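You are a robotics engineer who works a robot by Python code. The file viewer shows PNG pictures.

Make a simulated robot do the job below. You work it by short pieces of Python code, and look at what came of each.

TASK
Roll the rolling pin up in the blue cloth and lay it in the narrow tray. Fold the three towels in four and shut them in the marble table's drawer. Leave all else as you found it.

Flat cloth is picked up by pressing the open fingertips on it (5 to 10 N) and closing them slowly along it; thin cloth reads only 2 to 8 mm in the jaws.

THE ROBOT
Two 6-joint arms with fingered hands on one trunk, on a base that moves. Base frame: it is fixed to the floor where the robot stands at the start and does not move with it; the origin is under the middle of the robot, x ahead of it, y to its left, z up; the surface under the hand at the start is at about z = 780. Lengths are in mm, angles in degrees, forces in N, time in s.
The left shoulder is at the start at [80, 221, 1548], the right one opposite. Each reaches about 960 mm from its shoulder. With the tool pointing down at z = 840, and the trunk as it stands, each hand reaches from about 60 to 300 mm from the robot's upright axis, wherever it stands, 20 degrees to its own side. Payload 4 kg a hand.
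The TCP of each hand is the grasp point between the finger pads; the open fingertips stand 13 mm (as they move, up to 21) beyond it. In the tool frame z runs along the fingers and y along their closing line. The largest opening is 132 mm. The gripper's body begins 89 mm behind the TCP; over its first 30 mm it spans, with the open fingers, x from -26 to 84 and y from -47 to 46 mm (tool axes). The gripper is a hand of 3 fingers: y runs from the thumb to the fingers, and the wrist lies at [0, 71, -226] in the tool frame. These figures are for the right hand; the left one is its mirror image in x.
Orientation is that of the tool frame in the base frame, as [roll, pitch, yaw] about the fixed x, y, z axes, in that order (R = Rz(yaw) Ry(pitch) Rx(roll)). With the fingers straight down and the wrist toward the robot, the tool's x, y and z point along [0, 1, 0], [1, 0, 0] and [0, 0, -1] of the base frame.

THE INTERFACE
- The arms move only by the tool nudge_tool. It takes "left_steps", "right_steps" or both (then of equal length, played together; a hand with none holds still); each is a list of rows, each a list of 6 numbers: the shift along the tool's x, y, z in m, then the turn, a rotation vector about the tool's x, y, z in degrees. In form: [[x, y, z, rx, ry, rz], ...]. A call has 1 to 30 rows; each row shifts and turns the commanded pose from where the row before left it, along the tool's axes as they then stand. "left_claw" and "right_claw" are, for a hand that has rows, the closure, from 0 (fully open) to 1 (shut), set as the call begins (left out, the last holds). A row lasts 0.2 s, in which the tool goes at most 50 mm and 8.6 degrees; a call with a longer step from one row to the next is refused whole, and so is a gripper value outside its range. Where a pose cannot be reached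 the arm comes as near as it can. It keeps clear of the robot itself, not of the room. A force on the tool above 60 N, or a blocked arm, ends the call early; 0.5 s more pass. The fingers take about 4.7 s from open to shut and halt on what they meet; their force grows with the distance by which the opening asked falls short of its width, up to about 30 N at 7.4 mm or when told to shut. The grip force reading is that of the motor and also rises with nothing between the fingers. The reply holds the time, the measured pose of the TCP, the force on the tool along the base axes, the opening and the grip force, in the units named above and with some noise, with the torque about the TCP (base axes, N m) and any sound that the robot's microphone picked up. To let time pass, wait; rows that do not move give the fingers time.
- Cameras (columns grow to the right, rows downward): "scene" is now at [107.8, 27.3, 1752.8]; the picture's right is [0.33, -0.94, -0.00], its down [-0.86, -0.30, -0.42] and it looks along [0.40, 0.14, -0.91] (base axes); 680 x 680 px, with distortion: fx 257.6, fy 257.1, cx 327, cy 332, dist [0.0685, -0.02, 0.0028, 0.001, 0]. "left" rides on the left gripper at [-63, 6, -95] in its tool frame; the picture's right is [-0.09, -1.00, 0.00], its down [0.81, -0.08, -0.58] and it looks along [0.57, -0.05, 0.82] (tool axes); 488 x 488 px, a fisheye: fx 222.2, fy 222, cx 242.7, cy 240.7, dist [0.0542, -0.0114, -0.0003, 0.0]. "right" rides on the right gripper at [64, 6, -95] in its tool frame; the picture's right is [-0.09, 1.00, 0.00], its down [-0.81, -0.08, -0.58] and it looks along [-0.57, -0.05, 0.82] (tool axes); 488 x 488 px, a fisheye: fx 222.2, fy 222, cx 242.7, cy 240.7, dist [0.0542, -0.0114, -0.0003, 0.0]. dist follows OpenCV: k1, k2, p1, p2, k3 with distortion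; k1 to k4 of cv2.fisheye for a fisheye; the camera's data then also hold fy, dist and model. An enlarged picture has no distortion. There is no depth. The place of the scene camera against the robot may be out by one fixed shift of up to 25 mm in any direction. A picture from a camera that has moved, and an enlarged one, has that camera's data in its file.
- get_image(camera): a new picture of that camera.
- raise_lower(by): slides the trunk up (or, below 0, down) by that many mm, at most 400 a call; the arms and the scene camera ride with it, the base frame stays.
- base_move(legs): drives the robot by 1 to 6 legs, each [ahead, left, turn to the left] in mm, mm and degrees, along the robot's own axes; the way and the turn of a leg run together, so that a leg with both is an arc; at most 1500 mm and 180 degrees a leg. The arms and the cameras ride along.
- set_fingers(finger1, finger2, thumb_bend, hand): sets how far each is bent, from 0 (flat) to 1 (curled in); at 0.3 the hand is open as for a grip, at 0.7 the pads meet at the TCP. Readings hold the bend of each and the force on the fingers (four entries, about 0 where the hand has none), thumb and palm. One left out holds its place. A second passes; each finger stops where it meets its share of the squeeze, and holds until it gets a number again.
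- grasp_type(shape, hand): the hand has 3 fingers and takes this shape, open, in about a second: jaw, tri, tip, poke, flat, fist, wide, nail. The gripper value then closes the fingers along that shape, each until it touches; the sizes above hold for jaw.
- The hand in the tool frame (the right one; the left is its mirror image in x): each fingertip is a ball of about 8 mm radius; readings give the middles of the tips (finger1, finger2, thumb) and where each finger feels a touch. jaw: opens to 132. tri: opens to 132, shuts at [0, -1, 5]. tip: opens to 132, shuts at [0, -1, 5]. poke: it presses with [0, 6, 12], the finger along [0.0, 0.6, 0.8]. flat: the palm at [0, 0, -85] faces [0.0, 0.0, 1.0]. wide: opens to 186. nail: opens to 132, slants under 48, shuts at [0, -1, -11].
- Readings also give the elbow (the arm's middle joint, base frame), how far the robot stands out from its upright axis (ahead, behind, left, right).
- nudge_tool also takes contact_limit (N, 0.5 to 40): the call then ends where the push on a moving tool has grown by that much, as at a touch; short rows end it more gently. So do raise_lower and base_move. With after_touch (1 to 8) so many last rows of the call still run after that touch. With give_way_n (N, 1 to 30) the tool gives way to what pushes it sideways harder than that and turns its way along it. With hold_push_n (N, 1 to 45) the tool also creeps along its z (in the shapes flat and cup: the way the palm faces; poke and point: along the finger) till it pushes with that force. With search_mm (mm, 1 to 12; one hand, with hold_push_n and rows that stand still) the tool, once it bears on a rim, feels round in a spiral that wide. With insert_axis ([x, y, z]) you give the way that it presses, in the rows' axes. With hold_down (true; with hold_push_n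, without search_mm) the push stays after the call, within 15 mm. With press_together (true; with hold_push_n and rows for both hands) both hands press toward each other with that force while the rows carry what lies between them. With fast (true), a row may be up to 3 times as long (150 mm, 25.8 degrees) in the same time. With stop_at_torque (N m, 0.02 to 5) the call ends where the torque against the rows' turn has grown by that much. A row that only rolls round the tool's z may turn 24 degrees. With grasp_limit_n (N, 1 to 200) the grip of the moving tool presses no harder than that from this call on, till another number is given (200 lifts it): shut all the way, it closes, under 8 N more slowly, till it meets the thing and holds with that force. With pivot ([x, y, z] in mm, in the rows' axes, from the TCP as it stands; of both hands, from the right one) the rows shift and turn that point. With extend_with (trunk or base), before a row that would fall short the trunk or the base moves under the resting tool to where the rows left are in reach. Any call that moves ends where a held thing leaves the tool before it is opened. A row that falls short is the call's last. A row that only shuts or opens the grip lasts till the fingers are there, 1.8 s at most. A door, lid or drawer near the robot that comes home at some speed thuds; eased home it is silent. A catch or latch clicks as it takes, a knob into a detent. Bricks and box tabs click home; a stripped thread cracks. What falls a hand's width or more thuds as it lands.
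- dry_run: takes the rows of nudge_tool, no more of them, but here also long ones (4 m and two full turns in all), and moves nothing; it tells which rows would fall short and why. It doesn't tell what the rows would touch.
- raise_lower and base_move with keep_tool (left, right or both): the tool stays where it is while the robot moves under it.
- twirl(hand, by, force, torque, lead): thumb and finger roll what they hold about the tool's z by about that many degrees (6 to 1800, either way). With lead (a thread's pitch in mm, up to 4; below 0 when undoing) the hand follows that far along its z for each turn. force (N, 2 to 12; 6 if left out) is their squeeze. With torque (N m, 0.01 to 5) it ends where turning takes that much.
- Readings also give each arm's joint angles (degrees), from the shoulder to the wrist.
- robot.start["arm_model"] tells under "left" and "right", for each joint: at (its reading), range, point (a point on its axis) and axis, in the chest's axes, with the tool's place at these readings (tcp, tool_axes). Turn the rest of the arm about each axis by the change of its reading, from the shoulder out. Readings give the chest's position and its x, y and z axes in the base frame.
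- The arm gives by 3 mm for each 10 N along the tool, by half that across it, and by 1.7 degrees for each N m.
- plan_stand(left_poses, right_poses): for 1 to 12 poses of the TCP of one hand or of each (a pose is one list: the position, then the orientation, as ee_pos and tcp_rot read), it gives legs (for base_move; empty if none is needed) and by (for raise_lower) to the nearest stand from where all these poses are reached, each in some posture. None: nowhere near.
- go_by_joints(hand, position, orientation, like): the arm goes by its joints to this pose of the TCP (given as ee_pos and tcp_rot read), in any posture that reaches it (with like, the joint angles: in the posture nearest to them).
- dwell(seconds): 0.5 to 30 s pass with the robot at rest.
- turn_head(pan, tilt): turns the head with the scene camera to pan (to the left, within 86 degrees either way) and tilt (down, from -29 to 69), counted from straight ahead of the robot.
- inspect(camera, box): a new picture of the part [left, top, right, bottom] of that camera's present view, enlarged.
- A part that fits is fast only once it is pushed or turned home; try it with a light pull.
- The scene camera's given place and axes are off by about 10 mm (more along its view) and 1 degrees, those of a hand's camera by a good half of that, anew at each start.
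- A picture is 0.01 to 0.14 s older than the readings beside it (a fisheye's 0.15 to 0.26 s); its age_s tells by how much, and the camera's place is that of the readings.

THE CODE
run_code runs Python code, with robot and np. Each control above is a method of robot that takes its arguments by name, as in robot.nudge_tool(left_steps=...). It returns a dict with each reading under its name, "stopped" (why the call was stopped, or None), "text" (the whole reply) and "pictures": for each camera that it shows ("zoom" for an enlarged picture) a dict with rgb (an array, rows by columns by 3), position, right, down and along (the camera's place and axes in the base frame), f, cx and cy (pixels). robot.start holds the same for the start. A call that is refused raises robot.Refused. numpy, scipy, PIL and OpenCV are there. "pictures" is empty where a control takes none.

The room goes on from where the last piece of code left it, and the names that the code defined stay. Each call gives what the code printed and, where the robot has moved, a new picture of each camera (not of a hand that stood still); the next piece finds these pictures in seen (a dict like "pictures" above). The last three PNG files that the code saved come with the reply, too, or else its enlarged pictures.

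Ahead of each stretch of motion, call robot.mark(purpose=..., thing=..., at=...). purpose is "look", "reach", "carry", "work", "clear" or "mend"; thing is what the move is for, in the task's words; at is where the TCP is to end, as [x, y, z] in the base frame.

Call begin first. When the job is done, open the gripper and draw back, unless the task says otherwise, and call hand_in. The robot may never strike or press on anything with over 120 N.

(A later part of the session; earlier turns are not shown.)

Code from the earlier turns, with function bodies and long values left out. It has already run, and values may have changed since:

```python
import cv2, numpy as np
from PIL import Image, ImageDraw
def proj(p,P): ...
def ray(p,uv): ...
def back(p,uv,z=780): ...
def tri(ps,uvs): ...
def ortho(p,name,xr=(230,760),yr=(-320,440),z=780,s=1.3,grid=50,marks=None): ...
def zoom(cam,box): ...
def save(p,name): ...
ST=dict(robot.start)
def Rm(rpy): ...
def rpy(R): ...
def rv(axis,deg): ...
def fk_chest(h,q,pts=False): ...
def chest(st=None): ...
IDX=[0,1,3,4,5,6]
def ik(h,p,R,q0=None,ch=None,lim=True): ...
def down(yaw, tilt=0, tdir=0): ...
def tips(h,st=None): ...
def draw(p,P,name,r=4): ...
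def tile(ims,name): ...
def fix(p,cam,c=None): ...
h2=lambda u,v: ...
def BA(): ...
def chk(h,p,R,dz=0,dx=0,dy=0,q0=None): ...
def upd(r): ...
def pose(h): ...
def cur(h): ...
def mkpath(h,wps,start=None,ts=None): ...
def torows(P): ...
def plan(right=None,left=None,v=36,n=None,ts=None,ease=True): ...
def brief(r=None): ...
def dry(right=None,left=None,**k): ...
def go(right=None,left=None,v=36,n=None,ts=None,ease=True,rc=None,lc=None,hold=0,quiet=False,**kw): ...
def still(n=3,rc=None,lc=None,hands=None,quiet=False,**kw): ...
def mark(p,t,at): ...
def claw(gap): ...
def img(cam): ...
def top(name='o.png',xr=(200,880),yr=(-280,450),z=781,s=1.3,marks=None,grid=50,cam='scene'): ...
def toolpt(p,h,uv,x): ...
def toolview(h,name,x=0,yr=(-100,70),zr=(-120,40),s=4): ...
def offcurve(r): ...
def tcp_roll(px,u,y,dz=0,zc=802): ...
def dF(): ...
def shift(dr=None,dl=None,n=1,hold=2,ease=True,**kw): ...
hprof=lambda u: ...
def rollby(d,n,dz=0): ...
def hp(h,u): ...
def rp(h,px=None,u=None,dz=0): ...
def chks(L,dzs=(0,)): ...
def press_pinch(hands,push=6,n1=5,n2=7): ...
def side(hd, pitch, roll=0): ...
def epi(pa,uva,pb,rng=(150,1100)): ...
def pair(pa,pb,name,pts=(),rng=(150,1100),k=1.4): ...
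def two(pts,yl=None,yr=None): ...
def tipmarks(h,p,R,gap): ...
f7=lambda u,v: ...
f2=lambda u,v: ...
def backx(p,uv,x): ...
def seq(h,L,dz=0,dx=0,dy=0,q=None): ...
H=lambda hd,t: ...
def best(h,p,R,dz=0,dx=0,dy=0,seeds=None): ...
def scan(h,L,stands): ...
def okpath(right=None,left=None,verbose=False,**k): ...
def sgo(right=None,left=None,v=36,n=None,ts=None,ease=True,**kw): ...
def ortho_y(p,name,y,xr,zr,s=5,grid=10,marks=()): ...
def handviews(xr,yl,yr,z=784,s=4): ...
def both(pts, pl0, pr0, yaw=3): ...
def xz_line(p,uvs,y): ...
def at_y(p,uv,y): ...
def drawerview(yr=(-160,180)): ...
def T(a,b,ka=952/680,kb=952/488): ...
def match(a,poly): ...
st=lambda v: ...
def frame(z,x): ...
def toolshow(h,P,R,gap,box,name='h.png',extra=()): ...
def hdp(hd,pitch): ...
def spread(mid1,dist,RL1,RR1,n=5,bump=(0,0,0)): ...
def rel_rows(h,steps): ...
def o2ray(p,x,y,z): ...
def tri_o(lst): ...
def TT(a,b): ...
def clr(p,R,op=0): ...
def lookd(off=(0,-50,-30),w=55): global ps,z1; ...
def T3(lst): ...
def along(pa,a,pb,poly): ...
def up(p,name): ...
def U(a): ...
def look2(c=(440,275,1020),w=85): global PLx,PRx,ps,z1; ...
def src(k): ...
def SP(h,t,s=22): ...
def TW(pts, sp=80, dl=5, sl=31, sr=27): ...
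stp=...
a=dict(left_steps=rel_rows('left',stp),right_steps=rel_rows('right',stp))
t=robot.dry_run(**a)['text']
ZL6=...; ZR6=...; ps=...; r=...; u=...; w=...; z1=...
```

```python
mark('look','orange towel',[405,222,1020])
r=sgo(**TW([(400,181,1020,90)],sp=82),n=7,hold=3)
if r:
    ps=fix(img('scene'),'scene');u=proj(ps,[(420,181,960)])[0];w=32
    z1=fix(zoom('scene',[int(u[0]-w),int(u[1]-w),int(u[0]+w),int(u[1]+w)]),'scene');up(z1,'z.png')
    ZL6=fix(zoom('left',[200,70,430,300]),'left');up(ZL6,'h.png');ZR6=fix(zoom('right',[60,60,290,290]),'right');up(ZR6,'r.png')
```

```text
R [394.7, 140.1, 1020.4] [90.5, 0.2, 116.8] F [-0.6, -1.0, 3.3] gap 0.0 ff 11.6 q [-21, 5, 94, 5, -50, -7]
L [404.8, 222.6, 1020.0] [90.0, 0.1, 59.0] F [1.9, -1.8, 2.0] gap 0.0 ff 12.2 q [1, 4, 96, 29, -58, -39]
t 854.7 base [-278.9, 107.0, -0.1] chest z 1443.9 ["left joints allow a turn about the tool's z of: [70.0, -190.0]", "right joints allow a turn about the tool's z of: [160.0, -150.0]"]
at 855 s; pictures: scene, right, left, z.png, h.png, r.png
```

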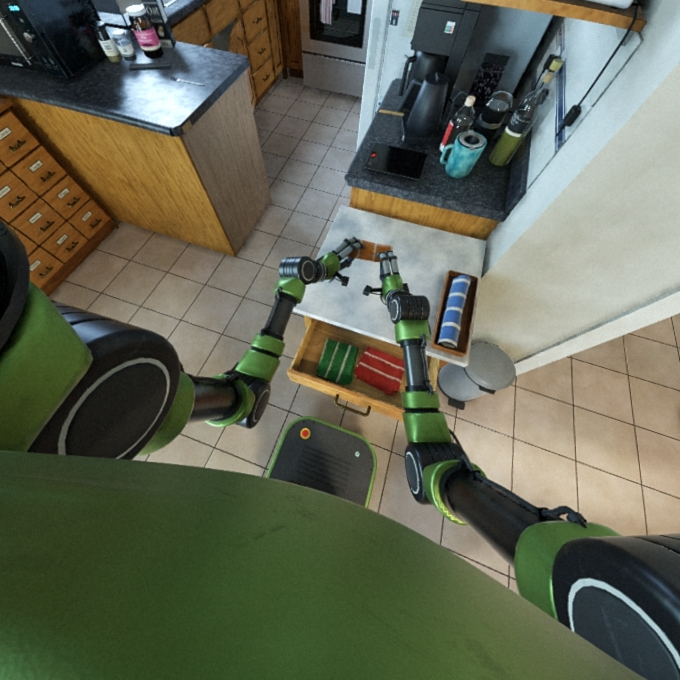

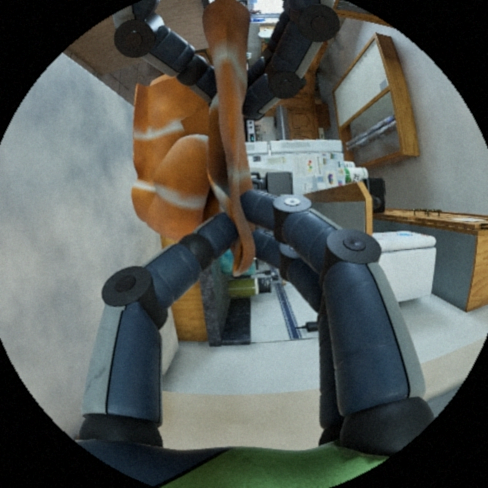

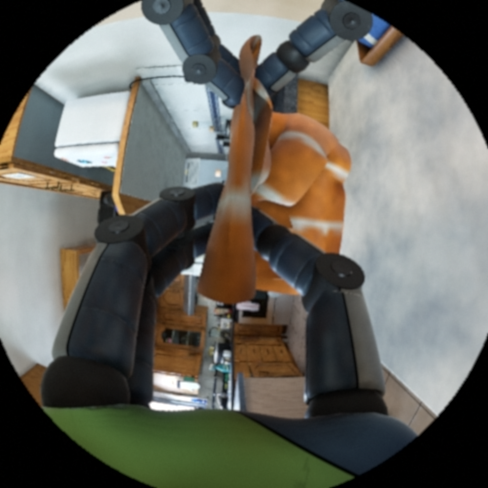

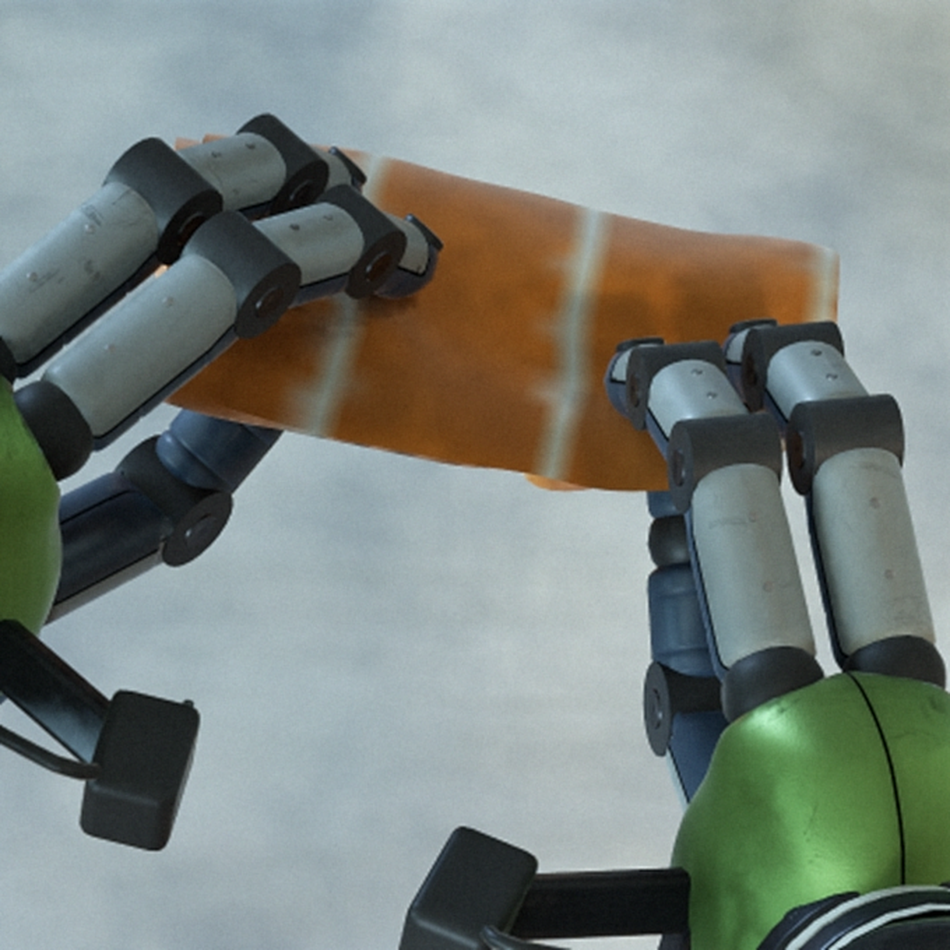

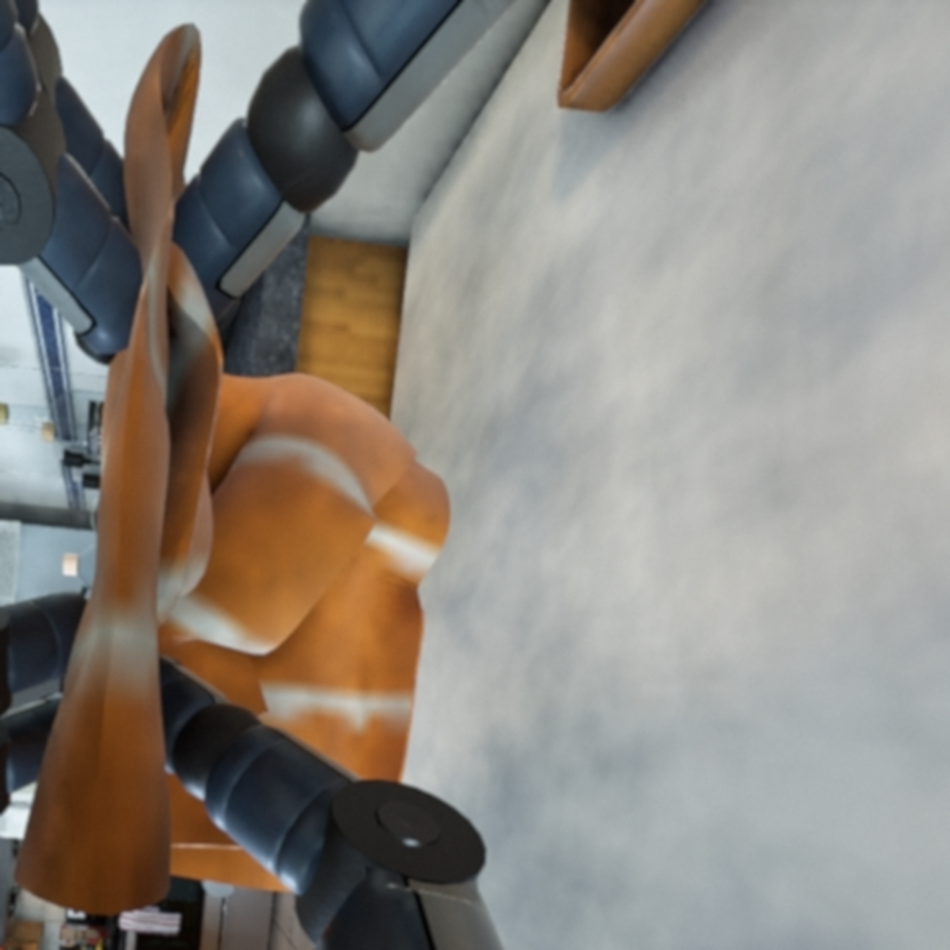

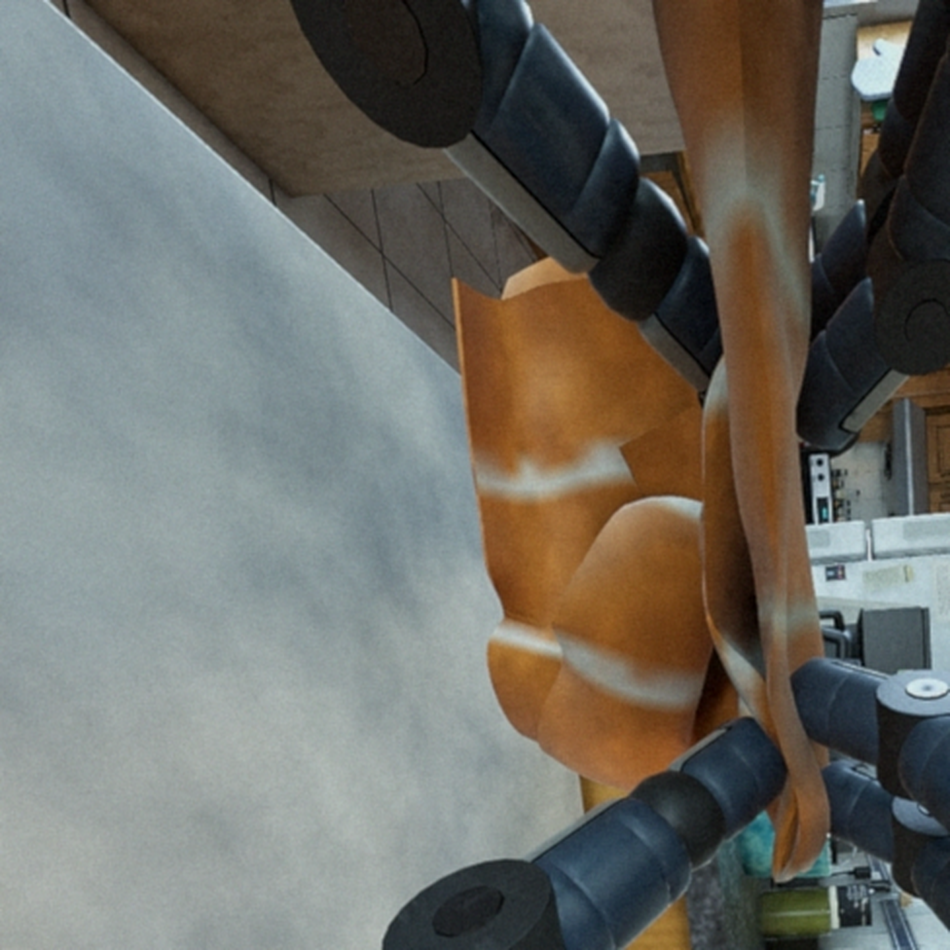

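```python
mark('mend','orange towel',[335,255,945])
r=still(5,lc=claw(34),quiet=True)
r=sgo(left=[((365,246,1014),SP('left',90,31)),((335,255,945),SP('left',88,31))],right=[((395,140,1020),SP('right',75,27)),((395,140,1020),SP('right',50,27))],v=16,hold=4)
if r:
    ps=fix(img('scene'),'scene');u=proj(ps,[(410,170,930)])[0];w=36
    z1=fix(zoom('scene',[int(u[0]-w),int(u[1]-w),int(u[0]+w),int(u[1]+w)]),'scene');up(z1,'z.png')
    pl=fix(img('left'),'left');u=proj(pl,[(410,165,930)])[0];print(u,pl['position'])
    ZL7=fix(zoom('left',[int(u[0]-125),max(0,int(u[1]-125)),int(u[0]+125),max(0,int(u[1]-125))+250]),'left');up(ZL7,'h.png');ZR7=fix(zoom('right',[70,80,300,310]),'right');up(ZR7,'r.png')
```

```text
R [394.6, 139.5, 1019.8] [126.7, -17.1, 111.2] F [0.7, -1.7, 2.3] gap 0.0 ff 11.7 q [-17, 21, 91, 18, -99, 3]
L [334.9, 254.1, 944.6] [91.6, 1.3, 58.8] F [1.8, -0.4, 2.6] gap 35.3 ff 0.1 q [7, -6, 95, 36, -54, -50]
t 862.7 base [-278.9, 107.0, -0.1] chest z 1443.9 ["left joints allow a turn about the tool's z of: [60.0, -200.0]", "right joints allow a turn about the tool's z of: [160.0, -170.0]"]
[256.3 127.3] [220.2 254.8 950.2]
at 863 s; pictures: scene, right, left, z.png, h.png, r.png
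```

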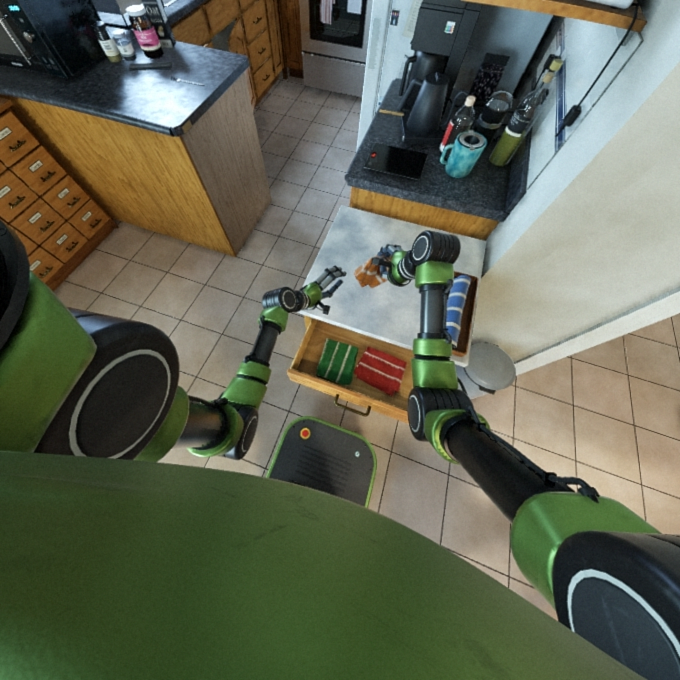

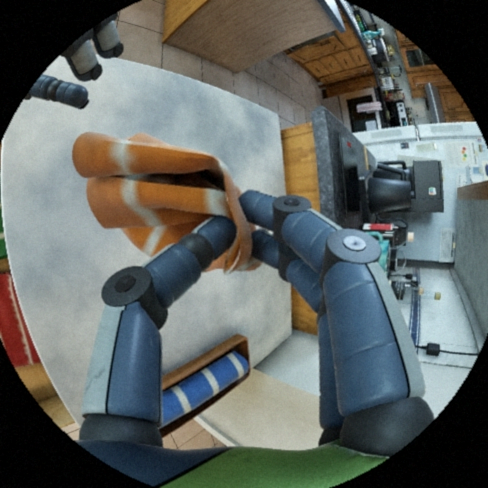

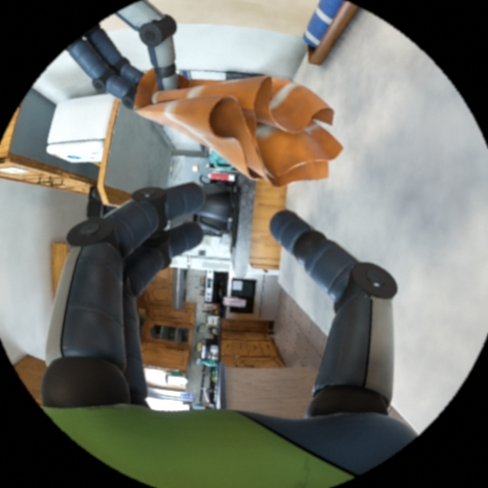

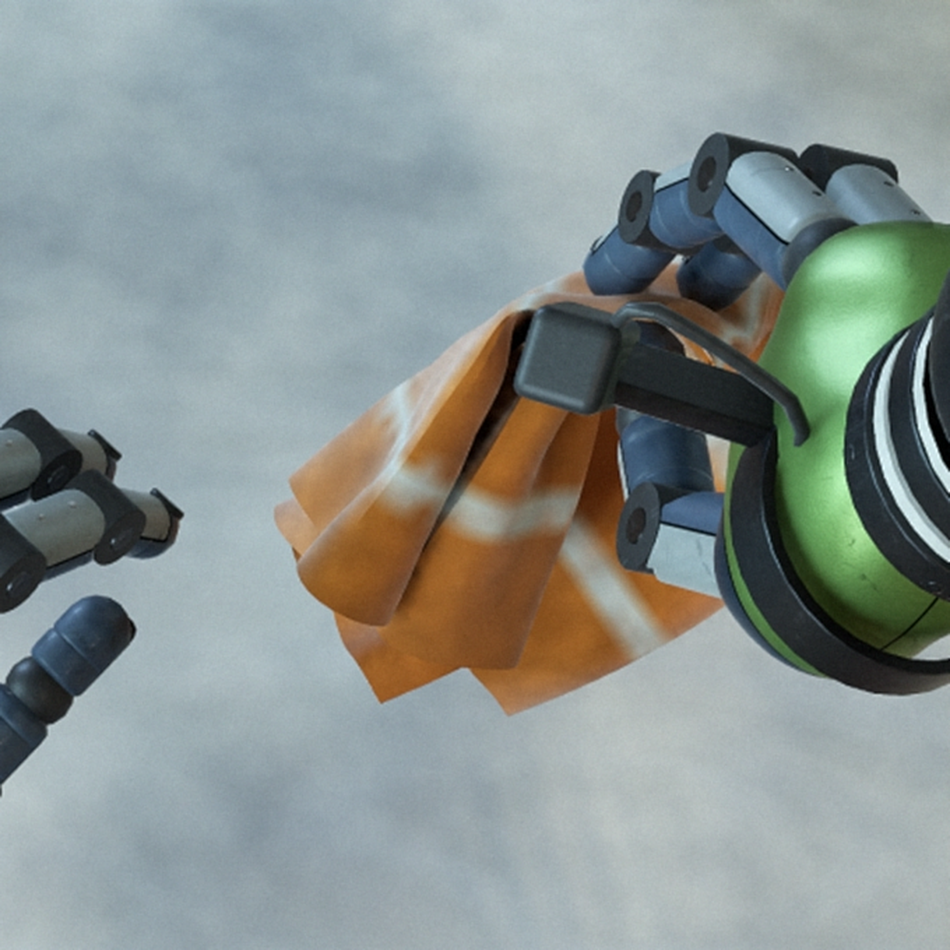

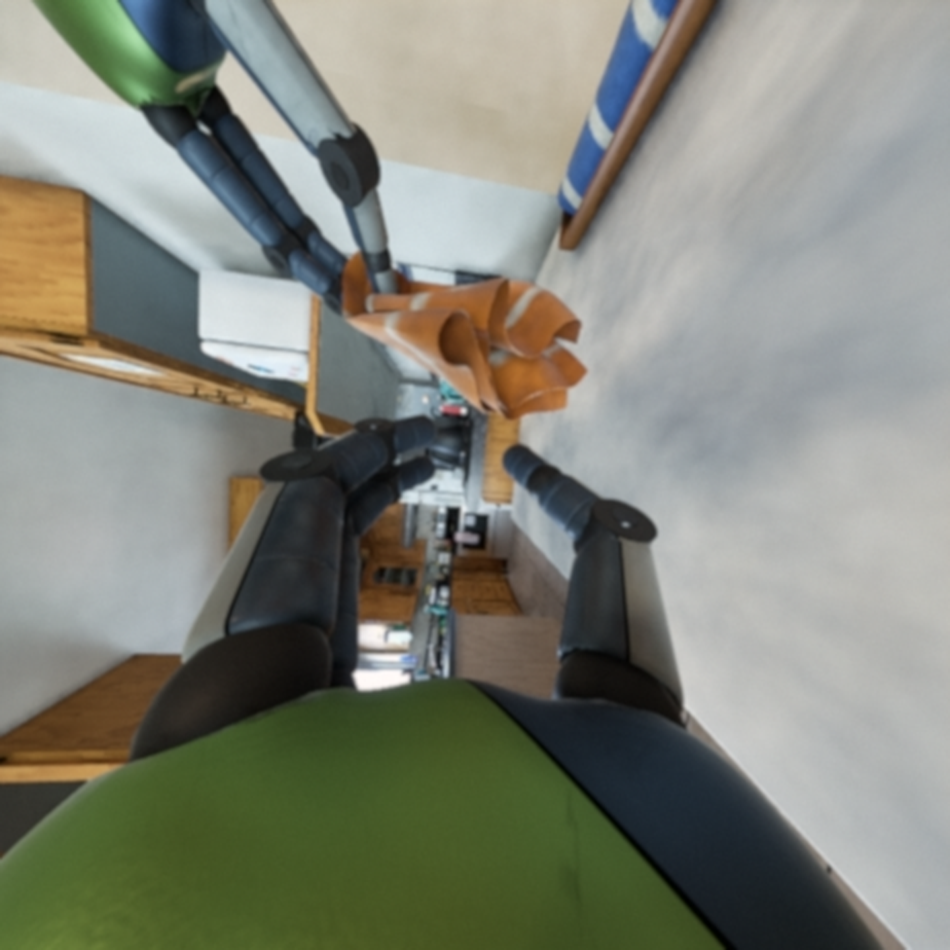

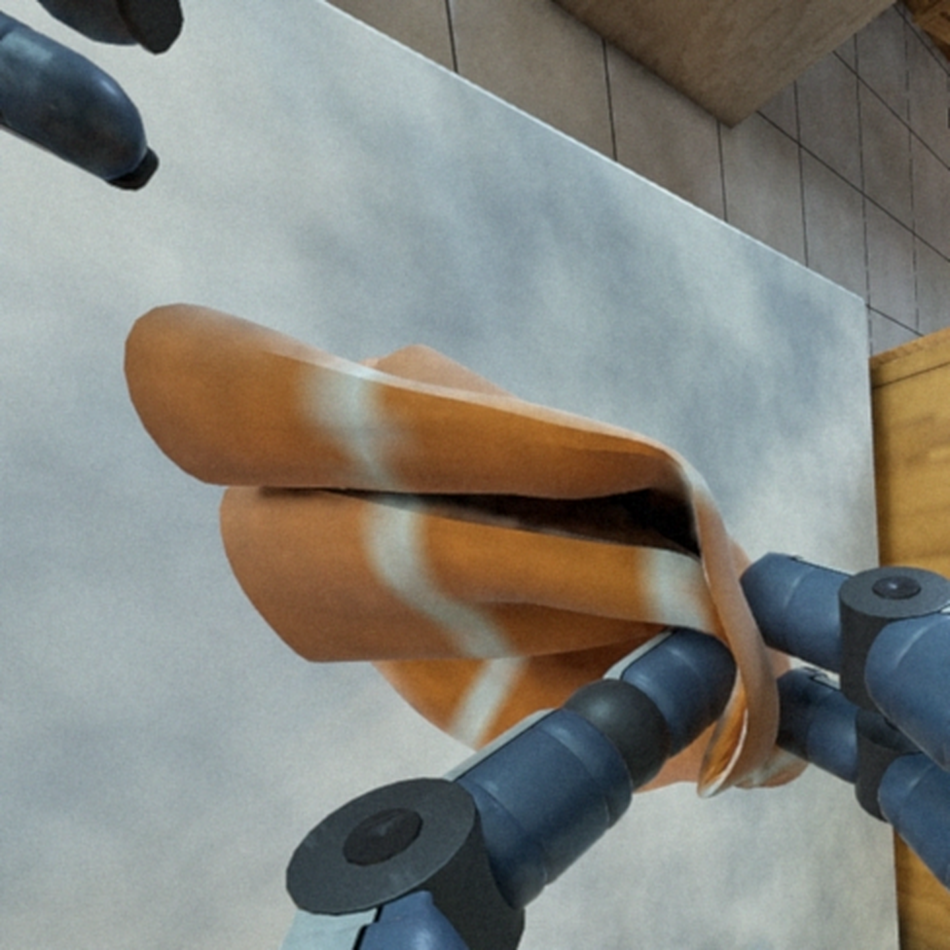

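```python
ZL7=fix(zoom('left',[165,35,350,220]),'left');up(ZL7,'h.png')
```

```text
at 863 s; pictures: h.png
```

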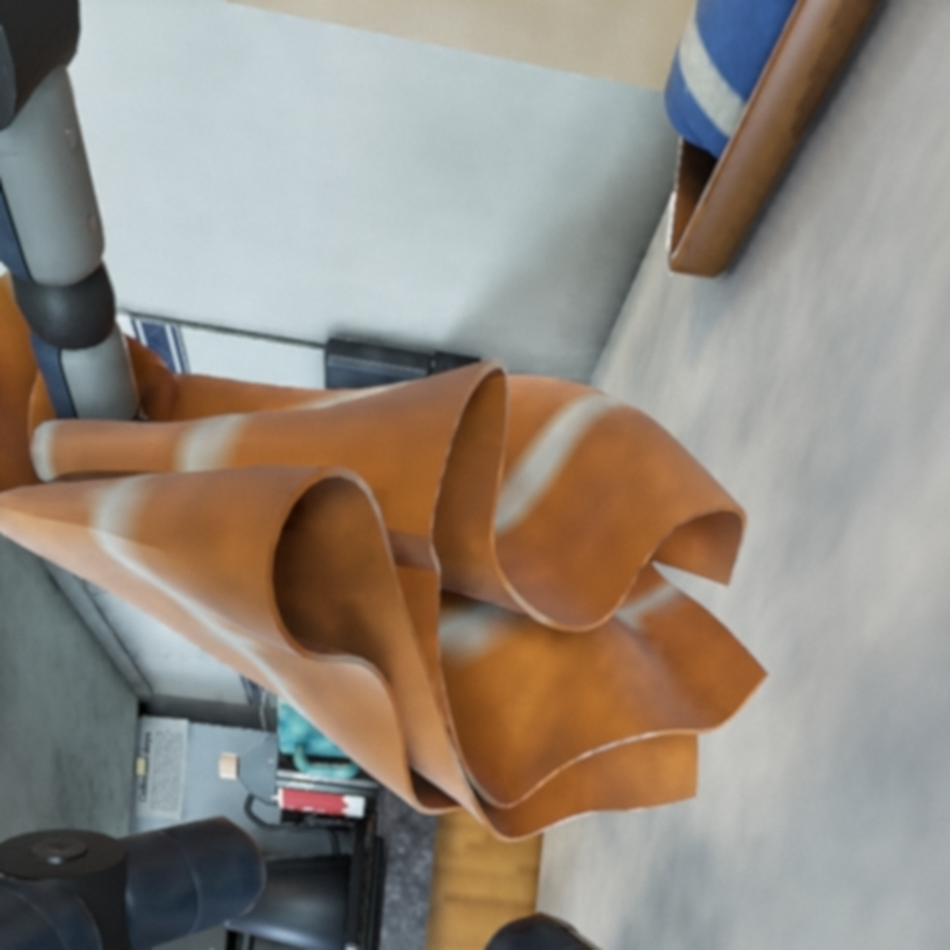

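```python
def onray(pic,uv,others,ds):
    d=ray(pic,[np.array(uv)*pic['rgb'].shape[1]/950])[0];o=np.array(pic['position'])
    return [o+d*s for s in ds]
Iz=Image.fromarray(z1['rgb']).resize((950,950),Image.LANCZOS);Dz=ImageDraw.Draw(Iz)
Ir=Image.fromarray(ZR7['rgb']).resize((950,950),Image.LANCZOS);Dr=ImageDraw.Draw(Ir)
cols=[(255,0,255),(0,255,255),(0,255,0),(255,255,0),(255,255,255),(0,0,255)]
PTS=[(330,470),(275,580),(385,540),(495,365),(435,520),(500,540)]
for uv,c in zip(PTS,cols):
    for s,X in zip(range(130,221,10),onray(ZL7,uv,None,range(130,221,10))):
        for pic,D in((z1,Dz),(ZR7,Dr)):
            u=proj(pic,[X])[0]*950/pic['rgb'].shape[1];D.ellipse([u[0]-3,u[1]-3,u[0]+3,u[1]+3],outline=c,width=2)
            if s%20==0: D.text((u[0]+4,u[1]),str(s),fill=c)
Iz.crop((150,400,650,900)).resize((950,950),Image.LANCZOS).save('z.png');Ir.crop((0,200,600,800)).resize((950,950),Image.LANCZOS).save('r.png')
```

```text
at 863 s; pictures: z.png, r.png
```

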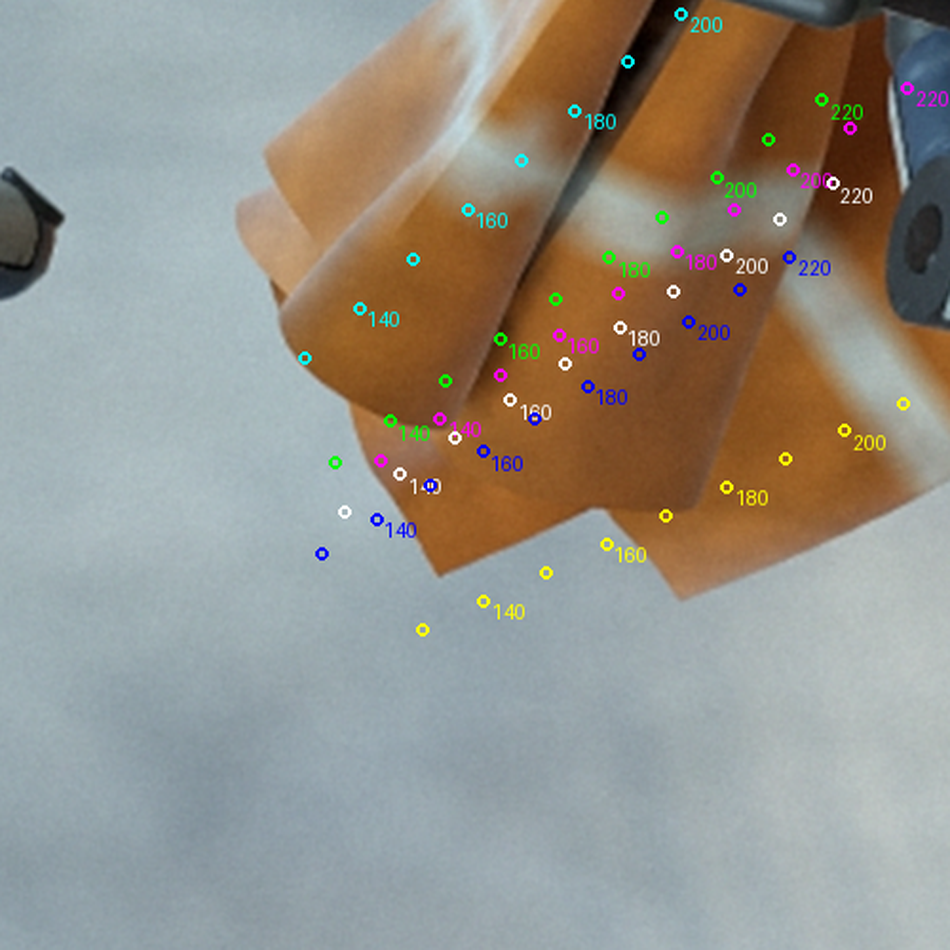

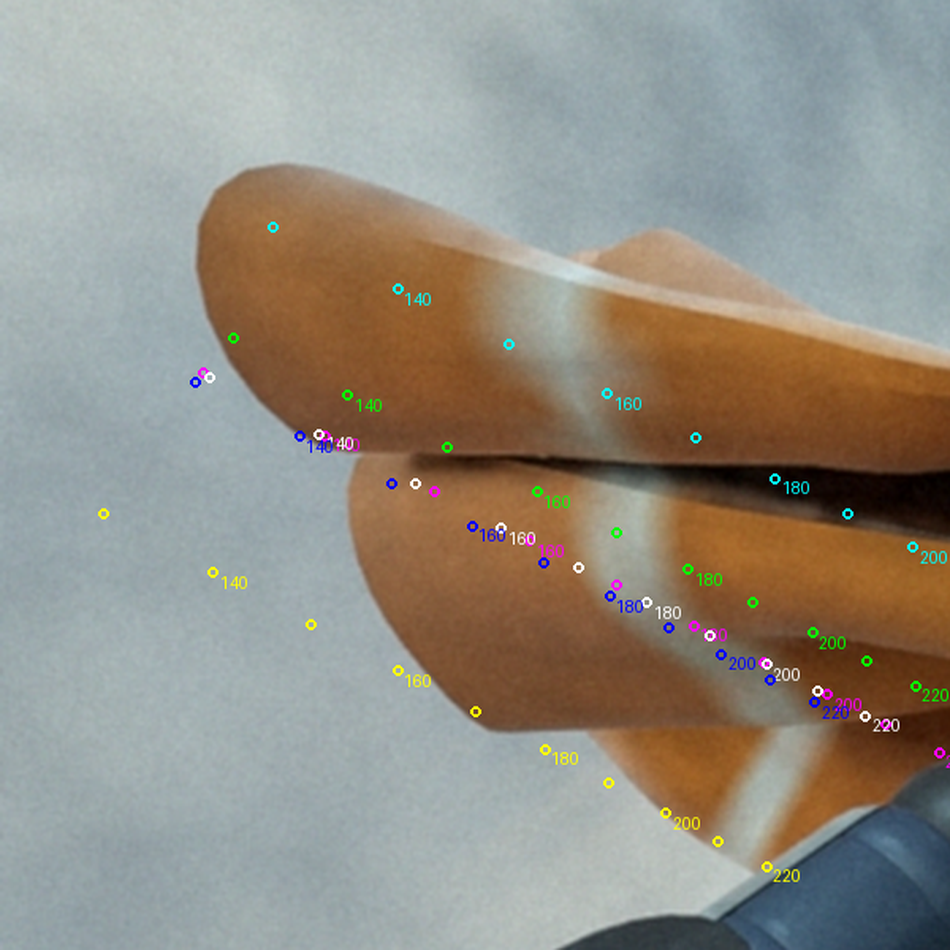

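```python
for n,uv,s in [('top near',(330,470),138),('top outer',(275,580),126),('top ply2',(385,540),143),('low apex',(495,365),173),('low ply3',(435,520),148),('low ply4',(500,540),178)]:
    print(n,onray(ZL7,uv,None,[s])[0].round())
print('top stripe2 crease',T3([(ZL7,(105,535)),(ZR7,(360,375)),(z1,(395,470))]))
print('low stripe2 apex',T3([(ZL7,(350,397)),(z1,(570,505)),(ZR7,(495,650))]))
print('ply3 corner',T3([(ZL7,(767,675)),(z1,(382,703))]))
print('ply4 corner',T3([(ZL7,(743,517)),(z1,(510,714))]))
print('ply1 flute',T3([(ZL7,(425,810)),(z1,(290,480))]))
print('ply2 flute',T3([(ZL7,(510,838)),(z1,(275,515))]))
```

```text
top near [337. 181. 956.]
top outer [333. 200. 963.]
top ply2 [345. 185. 947.]
low apex [355. 148. 930.]
low ply3 [347. 180. 939.]
low ply4 [373. 167. 923.]
top stripe2 crease (array([352.4, 186.9, 993.8]), [0.3, 0.8, 0.8])
low stripe2 apex (array([382. , 144.1, 957.9]), [5.6, 3.6, 2.3])
ply3 corner (array([384.3, 180.9, 857.1]), [0.1, 0.1])
ply4 corner (array([386.4, 146.6, 866.1]), [0.0, 0.0])
ply1 flute (array([390.4, 217.4, 931.2]), [0.6, 0.6])
ply2 flute (array([394.9, 220.7, 909.7]), [0.7, 0.7])
at 863 s; pictures: none, as the robot has not moved
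```

```python
mark('mend','orange towel',[275,200,915])
RR2=frame(hdp(5,58),(0,0,-1));RL2=frame(hdp(-15,0),(0,0,-1))
print(RR2.round(2))
r=sgo(right=[((405,150,1005),RR2)],left=[((272,205,918),RL2)],lc=claw(56),n=13,hold=5)
if r:
    ps=fix(img('scene'),'scene');u=proj(ps,[(400,160,920)])[0];w=36
    z1=fix(zoom('scene',[int(u[0]-w),int(u[1]-w),int(u[0]+w),int(u[1]+w)]),'scene');up(z1,'z.png')
    pl=fix(img('left'),'left');u=proj(pl,[(370,150,925)])[0];print(u,pl['position'])
    ZL8=fix(zoom('left',[int(u[0]-110),max(0,int(u[1]-110)),int(u[0]+110),max(0,int(u[1]-110))+220]),'left');up(ZL8,'h.png');ZR8=fix(zoom('right',[110,20,380,290]),'right');up(ZR8,'r.png')
```

```text
[[-0.8 -0.1  0.5]
 [-0.1  1.   0.1]
 [-0.5  0.  -0.8]]
R [405.7, 150.5, 1005.2] [-179.8, 31.9, -174.8] F [0.5, -1.1, 2.1] gap 0.0 ff 12.2 q [-34, 32, 72, -50, -97, -59]
L [272.0, 205.6, 917.9] [-91.2, 89.9, -105.9] F [1.5, -0.1, 3.2] gap 56.0 ff 0.0 q [0, -12, 83, 103, -58, -24]
t 866.9 base [-278.9, 107.0, -0.1] chest z 1443.9 ["left joints allow a turn about the tool's z of: [250.0, -70.0]", "right joints allow a turn about the tool's z of: [50.0, -100.0]"]
[271.1 161.8] [177.6 233.3 977.4]
at 867 s; pictures: scene, right, left, z.png, h.png, r.png
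```

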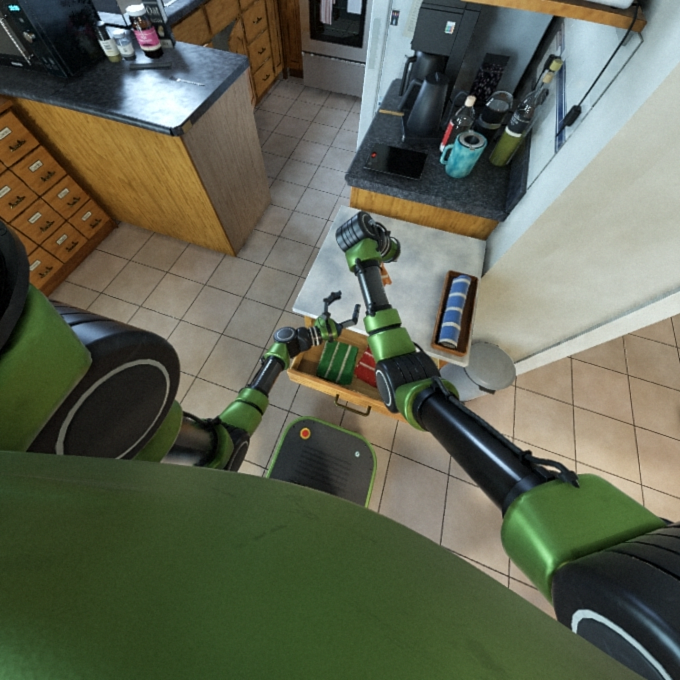

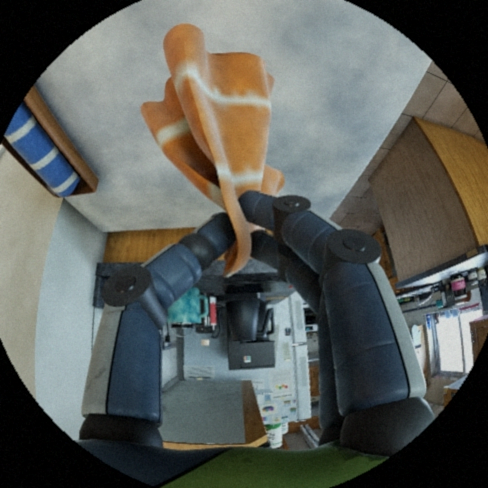

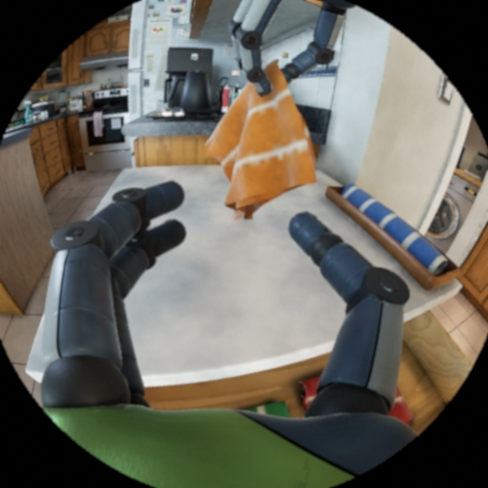

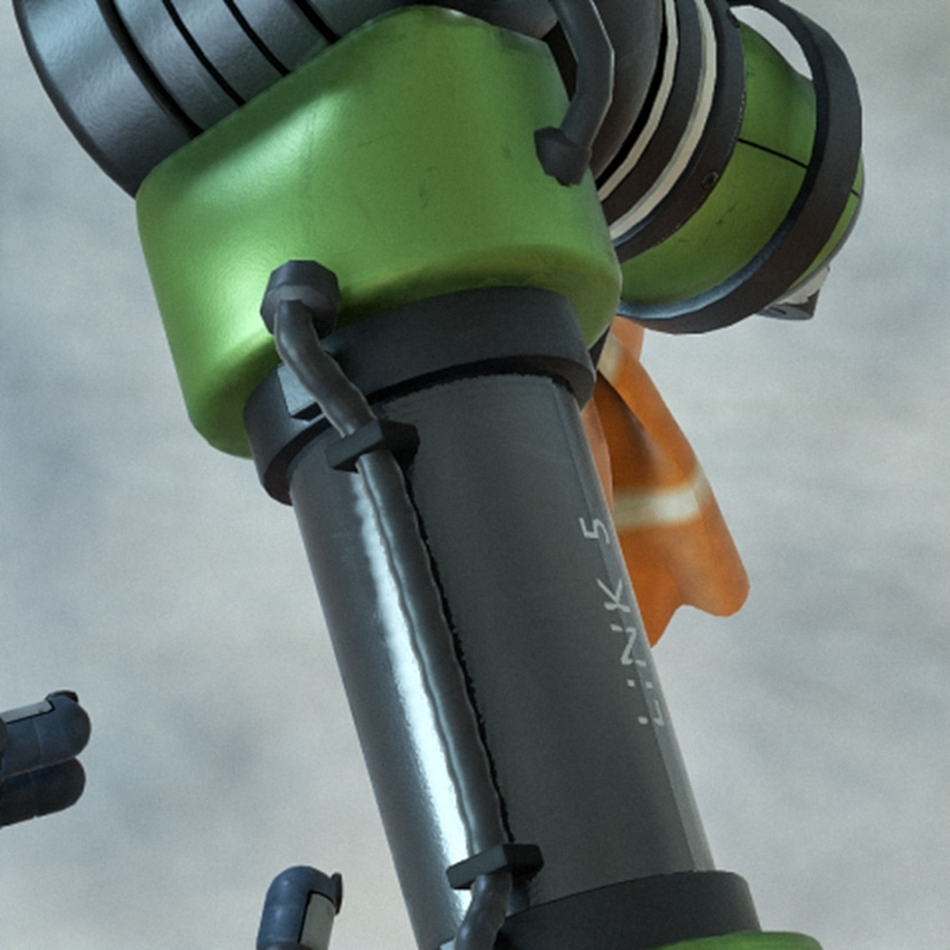

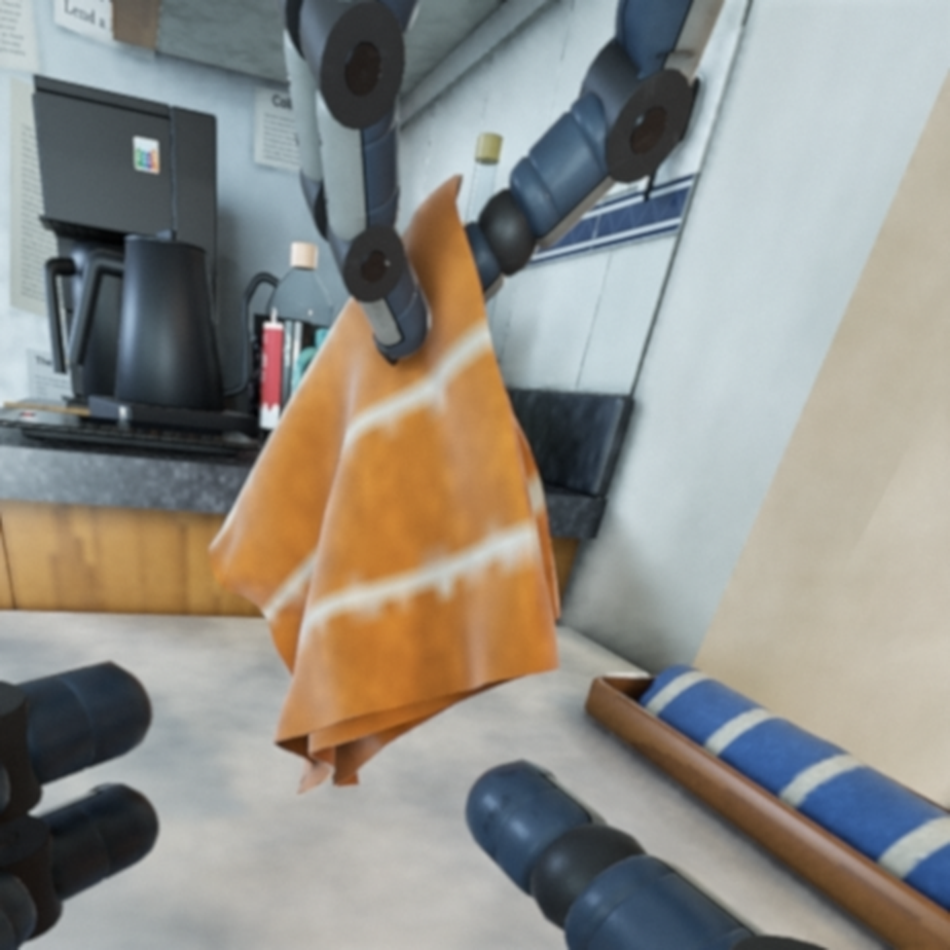

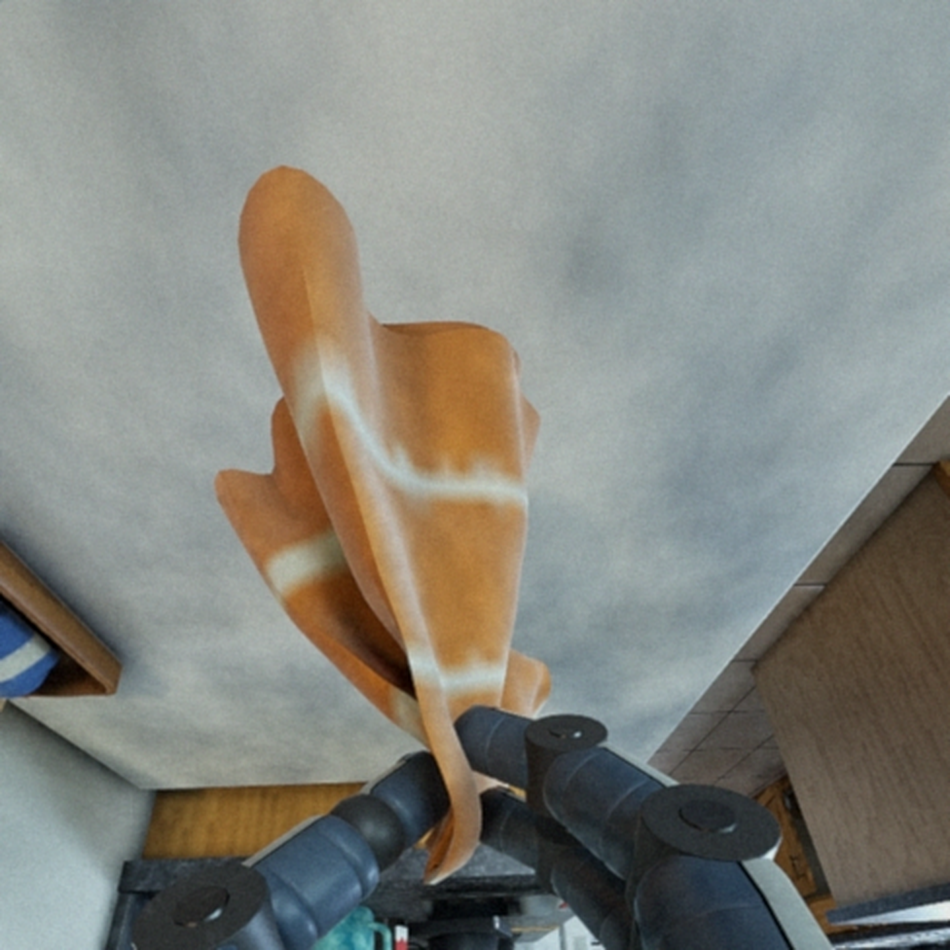

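```python
print('top end',T3([(ZL8,(553,667)),(ZR8,(283,170))]))
print('top s2',T3([(ZL8,(530,535)),(ZR8,(322,375))]))
print('top s1',T3([(ZL8,(487,335)),(ZR8,(420,660))]))
print('low end',T3([(ZL8,(558,615)),(ZR8,(219,478))]),T3([(z1,(740,605)),(ZR8,(219,478))]))
print('low s2',T3([(ZL8,(537,495)),(ZR8,(275,580)),(z1,(702,490))]))
print('low s1',T3([(z1,(625,350)),(ZR8,(405,718))]))
print('low other',T3([(z1,(660,640)),(ZR8,(280,403))]))
print('ply1 flute',T3([(ZL8,(278,742)),(ZR8,(505,338))]))
print('fold end',T3([(ZL8,(210,550)),(ZR8,(545,670))]))
```

```text
top end (array([334.5, 123.6, 919.7]), [2.4, 2.4])
top s2 (array([350.1, 129.8, 950.1]), [0.7, 0.7])
top s1 (array([373.2, 143.7, 992.5]), [1.9, 1.9])
low end (array([384.3,  90.4, 919.7]), [0.9, 0.9]) (array([388.5,  88.8, 916. ]), [1.3, 1.3])
low s2 (array([388.6, 107.7, 955.4]), [0.8, 1.6, 1.3])
low s1 (array([398.6, 137.5, 987.9]), [2.5, 2.5])
low other (array([378.1, 106.7, 904.6]), [3.2, 3.2])
ply1 flute (array([379.1, 179.8, 871.9]), [8.6, 8.6])
fold end (array([474. , 198.7, 915.1]), [2.9, 2.9])
at 867 s; pictures: none, as the robot has not moved
```

```python
RR3=rv([0,0,1],-32)@rv([1,0,0],-12)@RR2;print((RR3@[0,71,-226]).round())
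RL3=frame(hdp(22,2),(0,0,-1))
mark('mend','orange towel',[275,95,922])
r=sgo(right=[((392,135,1005),RR3)],left=[((272,92,922),RL3)],lc=claw(96),n=10,hold=5)
if r:
    ps=fix(img('scene'),'scene');u=proj(ps,[(370,130,920)])[0];w=36
    z1=fix(zoom('scene',[int(u[0]-w),int(u[1]-w),int(u[0]+w),int(u[1]+w)]),'scene');up(z1,'z.png')
    pl=fix(img('left'),'left');u=proj(pl,[(350,120,925)])[0];print(u,pl['position'])
    ZL8=fix(zoom('left',[int(u[0]-100),max(0,int(u[1]-100)),int(u[0]+100),max(0,int(u[1]-100))+200]),'left');up(ZL8,'h.png');ZR8=fix(zoom('right',[110,20,380,290]),'right');up(ZR8,'r.png')
```

```text
[-54. 150. 175.]
10 rows: left hand would fall short: row 6, 7, 8, 9, 10 (row 6: joint 4 at its end (1 is at the shoulder); short by 9.0 mm and 3.0 degrees; another posture of the arm reaches the last pose; with extend_with the robot looks for a place from which the rows are in reach)
left fingertips at the last pose, as now bent (base frame): [[263.0, 127.0, 934.0], [263.0, 127.0, 910.0], [289.0, 59.0, 922.0]]
right fingertips at the last pose, as now bent (base frame): [[388.0, 141.0, 992.0], [408.0, 136.0, 1004.0], [390.0, 125.0, 1002.0]]
NOT RUN
at 867 s; pictures: scene
```

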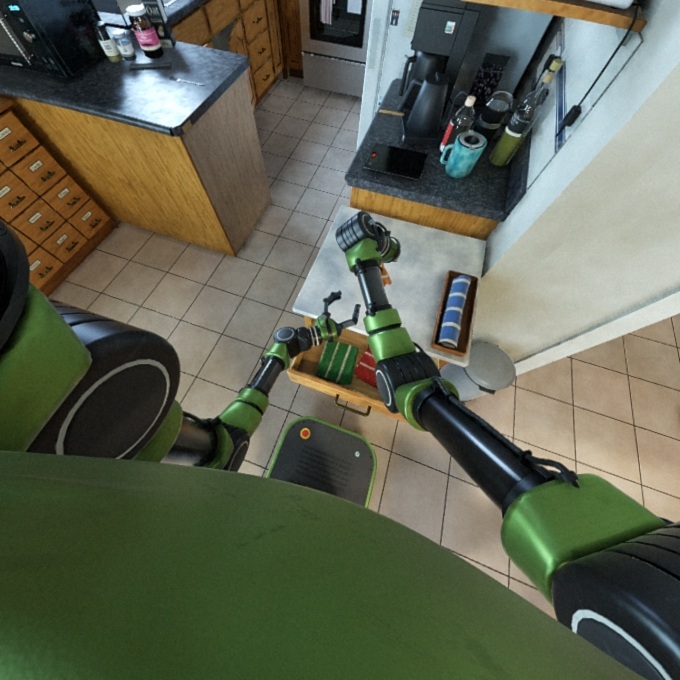

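```python
import io,contextlib
def q_ok(**k):
    with contextlib.redirect_stdout(io.StringIO()): return okpath(**k)
for h in (-15,-5,5):
  for P in ((380,120,1000),(370,90,1000),(360,140,1000)):
    RR3=rv([0,0,1],h-54)@rv([1,0,0],-8)@RR2;RL3=frame(hdp(h,2),(0,0,-1))
    m=np.array(P)+rv([0,0,1],h-54)@[-45,-43,-86];d=hdp(h,0)
    print(h,P,m.round(),q_ok(right=[(P,RR3)],n=12),q_ok(left=[(m-55*d,RL3),(m+28*d+[0,0,12],RL3)],n=12))
```

```text
-15 (380, 120, 1000) [324. 147. 914.] False True
-15 (370, 90, 1000) [314. 117. 914.] False True
-15 (360, 140, 1000) [304. 167. 914.] False True
-5 (380, 120, 1000) [320. 136. 914.] False True
-5 (370, 90, 1000) [310. 106. 914.] False True
-5 (360, 140, 1000) [300. 156. 914.] False True
5 (380, 120, 1000) [318. 126. 914.] False False
5 (370, 90, 1000) [308.  96. 914.] False False
5 (360, 140, 1000) [298. 146. 914.] False False
at 867 s; pictures: scene
```

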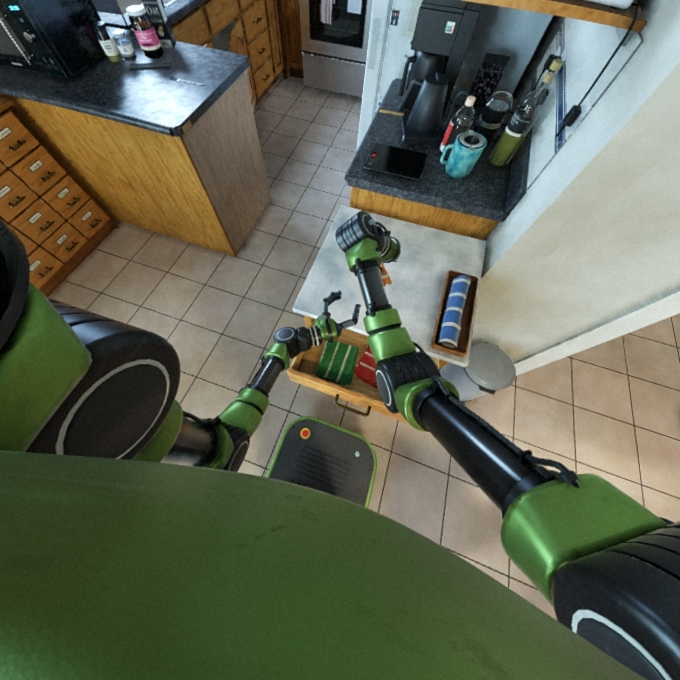

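```python
print({h:[j['range'] for j in (robot.start['arm_model'][h]['joints'] if 'joints' in robot.start['arm_model'][h] else [])] for h in('left',)})
def qq(h,p,R):
    q0=ST[h+'_joint angles'];q,e=chk(h,np.array(p,float),R,0,0,0,q0=q0);return q[IDX].round().astype(int).tolist(),round(e)
for pit in (58,45,35):
  for hd in (5,-15,-30,-45):
    print('R',pit,hd,qq('right',(380,130,1000),frame(hdp(hd,pit),(0,0,-1))))
for pit in (15,0,-15,-25):
  for hd in (-15,0,15,30):
    print('L',pit,hd,qq('left',(330,130,920),frame(hdp(hd,pit),(0,0,-1))))
```

```text
{'left': []}
R 58 5 ([-34, 27, 80, -50, -98, -61], 0)
R 58 -15 ([-36, 35, 67, -51, -111, -43], 0)
R 58 -30 ([-35, 45, 47, -46, -115, -25], 19)
R 58 -45 ([-35, 62, 16, -34, -115, -2], 11)
R 45 5 ([-36, 21, 84, -56, -91, -50], 0)
R 45 -15 ([-39, 30, 70, -59, -107, -34], 0)
R 45 -30 ([-39, 39, 53, -55, -115, -19], 5)
R 45 -45 ([-38, 59, 16, -42, -115, 7], 5)
R 35 5 ([-38, 17, 85, -62, -85, -40], 0)
R 35 -15 ([-41, 27, 69, -65, -103, -25], 0)
R 35 -30 ([-41, 38, 52, -61, -114, -11], 0)
R 35 -45 ([-40, 58, 12, -48, -114, 15], 2)
L 15 -15 ([-13, -4, 86, 82, -43, 9], 0)
L 15 0 ([-23, -6, 87, 80, -18, 17], 0)
L 15 15 ([-32, -3, 84, 115, 7, -14], 0)
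L 15 30 ([-39, 3, 77, 97, 28, 8], 0)
L 0 -15 ([-12, -2, 73, 110, -46, -27], 0)
L 0 0 ([-23, -3, 74, 137, -25, -50], 0)
L 0 15 ([-27, -3, 76, 164, -16, -74], 36)
L 0 30 ([-40, 7, 63, 59, 36, 37], 0)
L -15 -15 ([-13, 5, 53, 129, -60, -57], 0)
L -15 0 ([-23, 4, 55, 155, -46, -78], 0)
L -15 15 ([-24, 2, 59, 164, -39, -87], 47)
L -15 30 ([-21, 1, 64, 164, -33, -88], 113)
L -25 -15 ([-13, 17, 28, 136, -76, -76], 0)
L -25 0 ([-22, 14, 32, 158, -66, -90], 0)
L -25 15 ([-22, 10, 40, 164, -58, -96], 48)
L -25 30 ([-19, 7, 47, 164, -51, -99], 113)
at 867 s; pictures: none, as the robot has not moved
```

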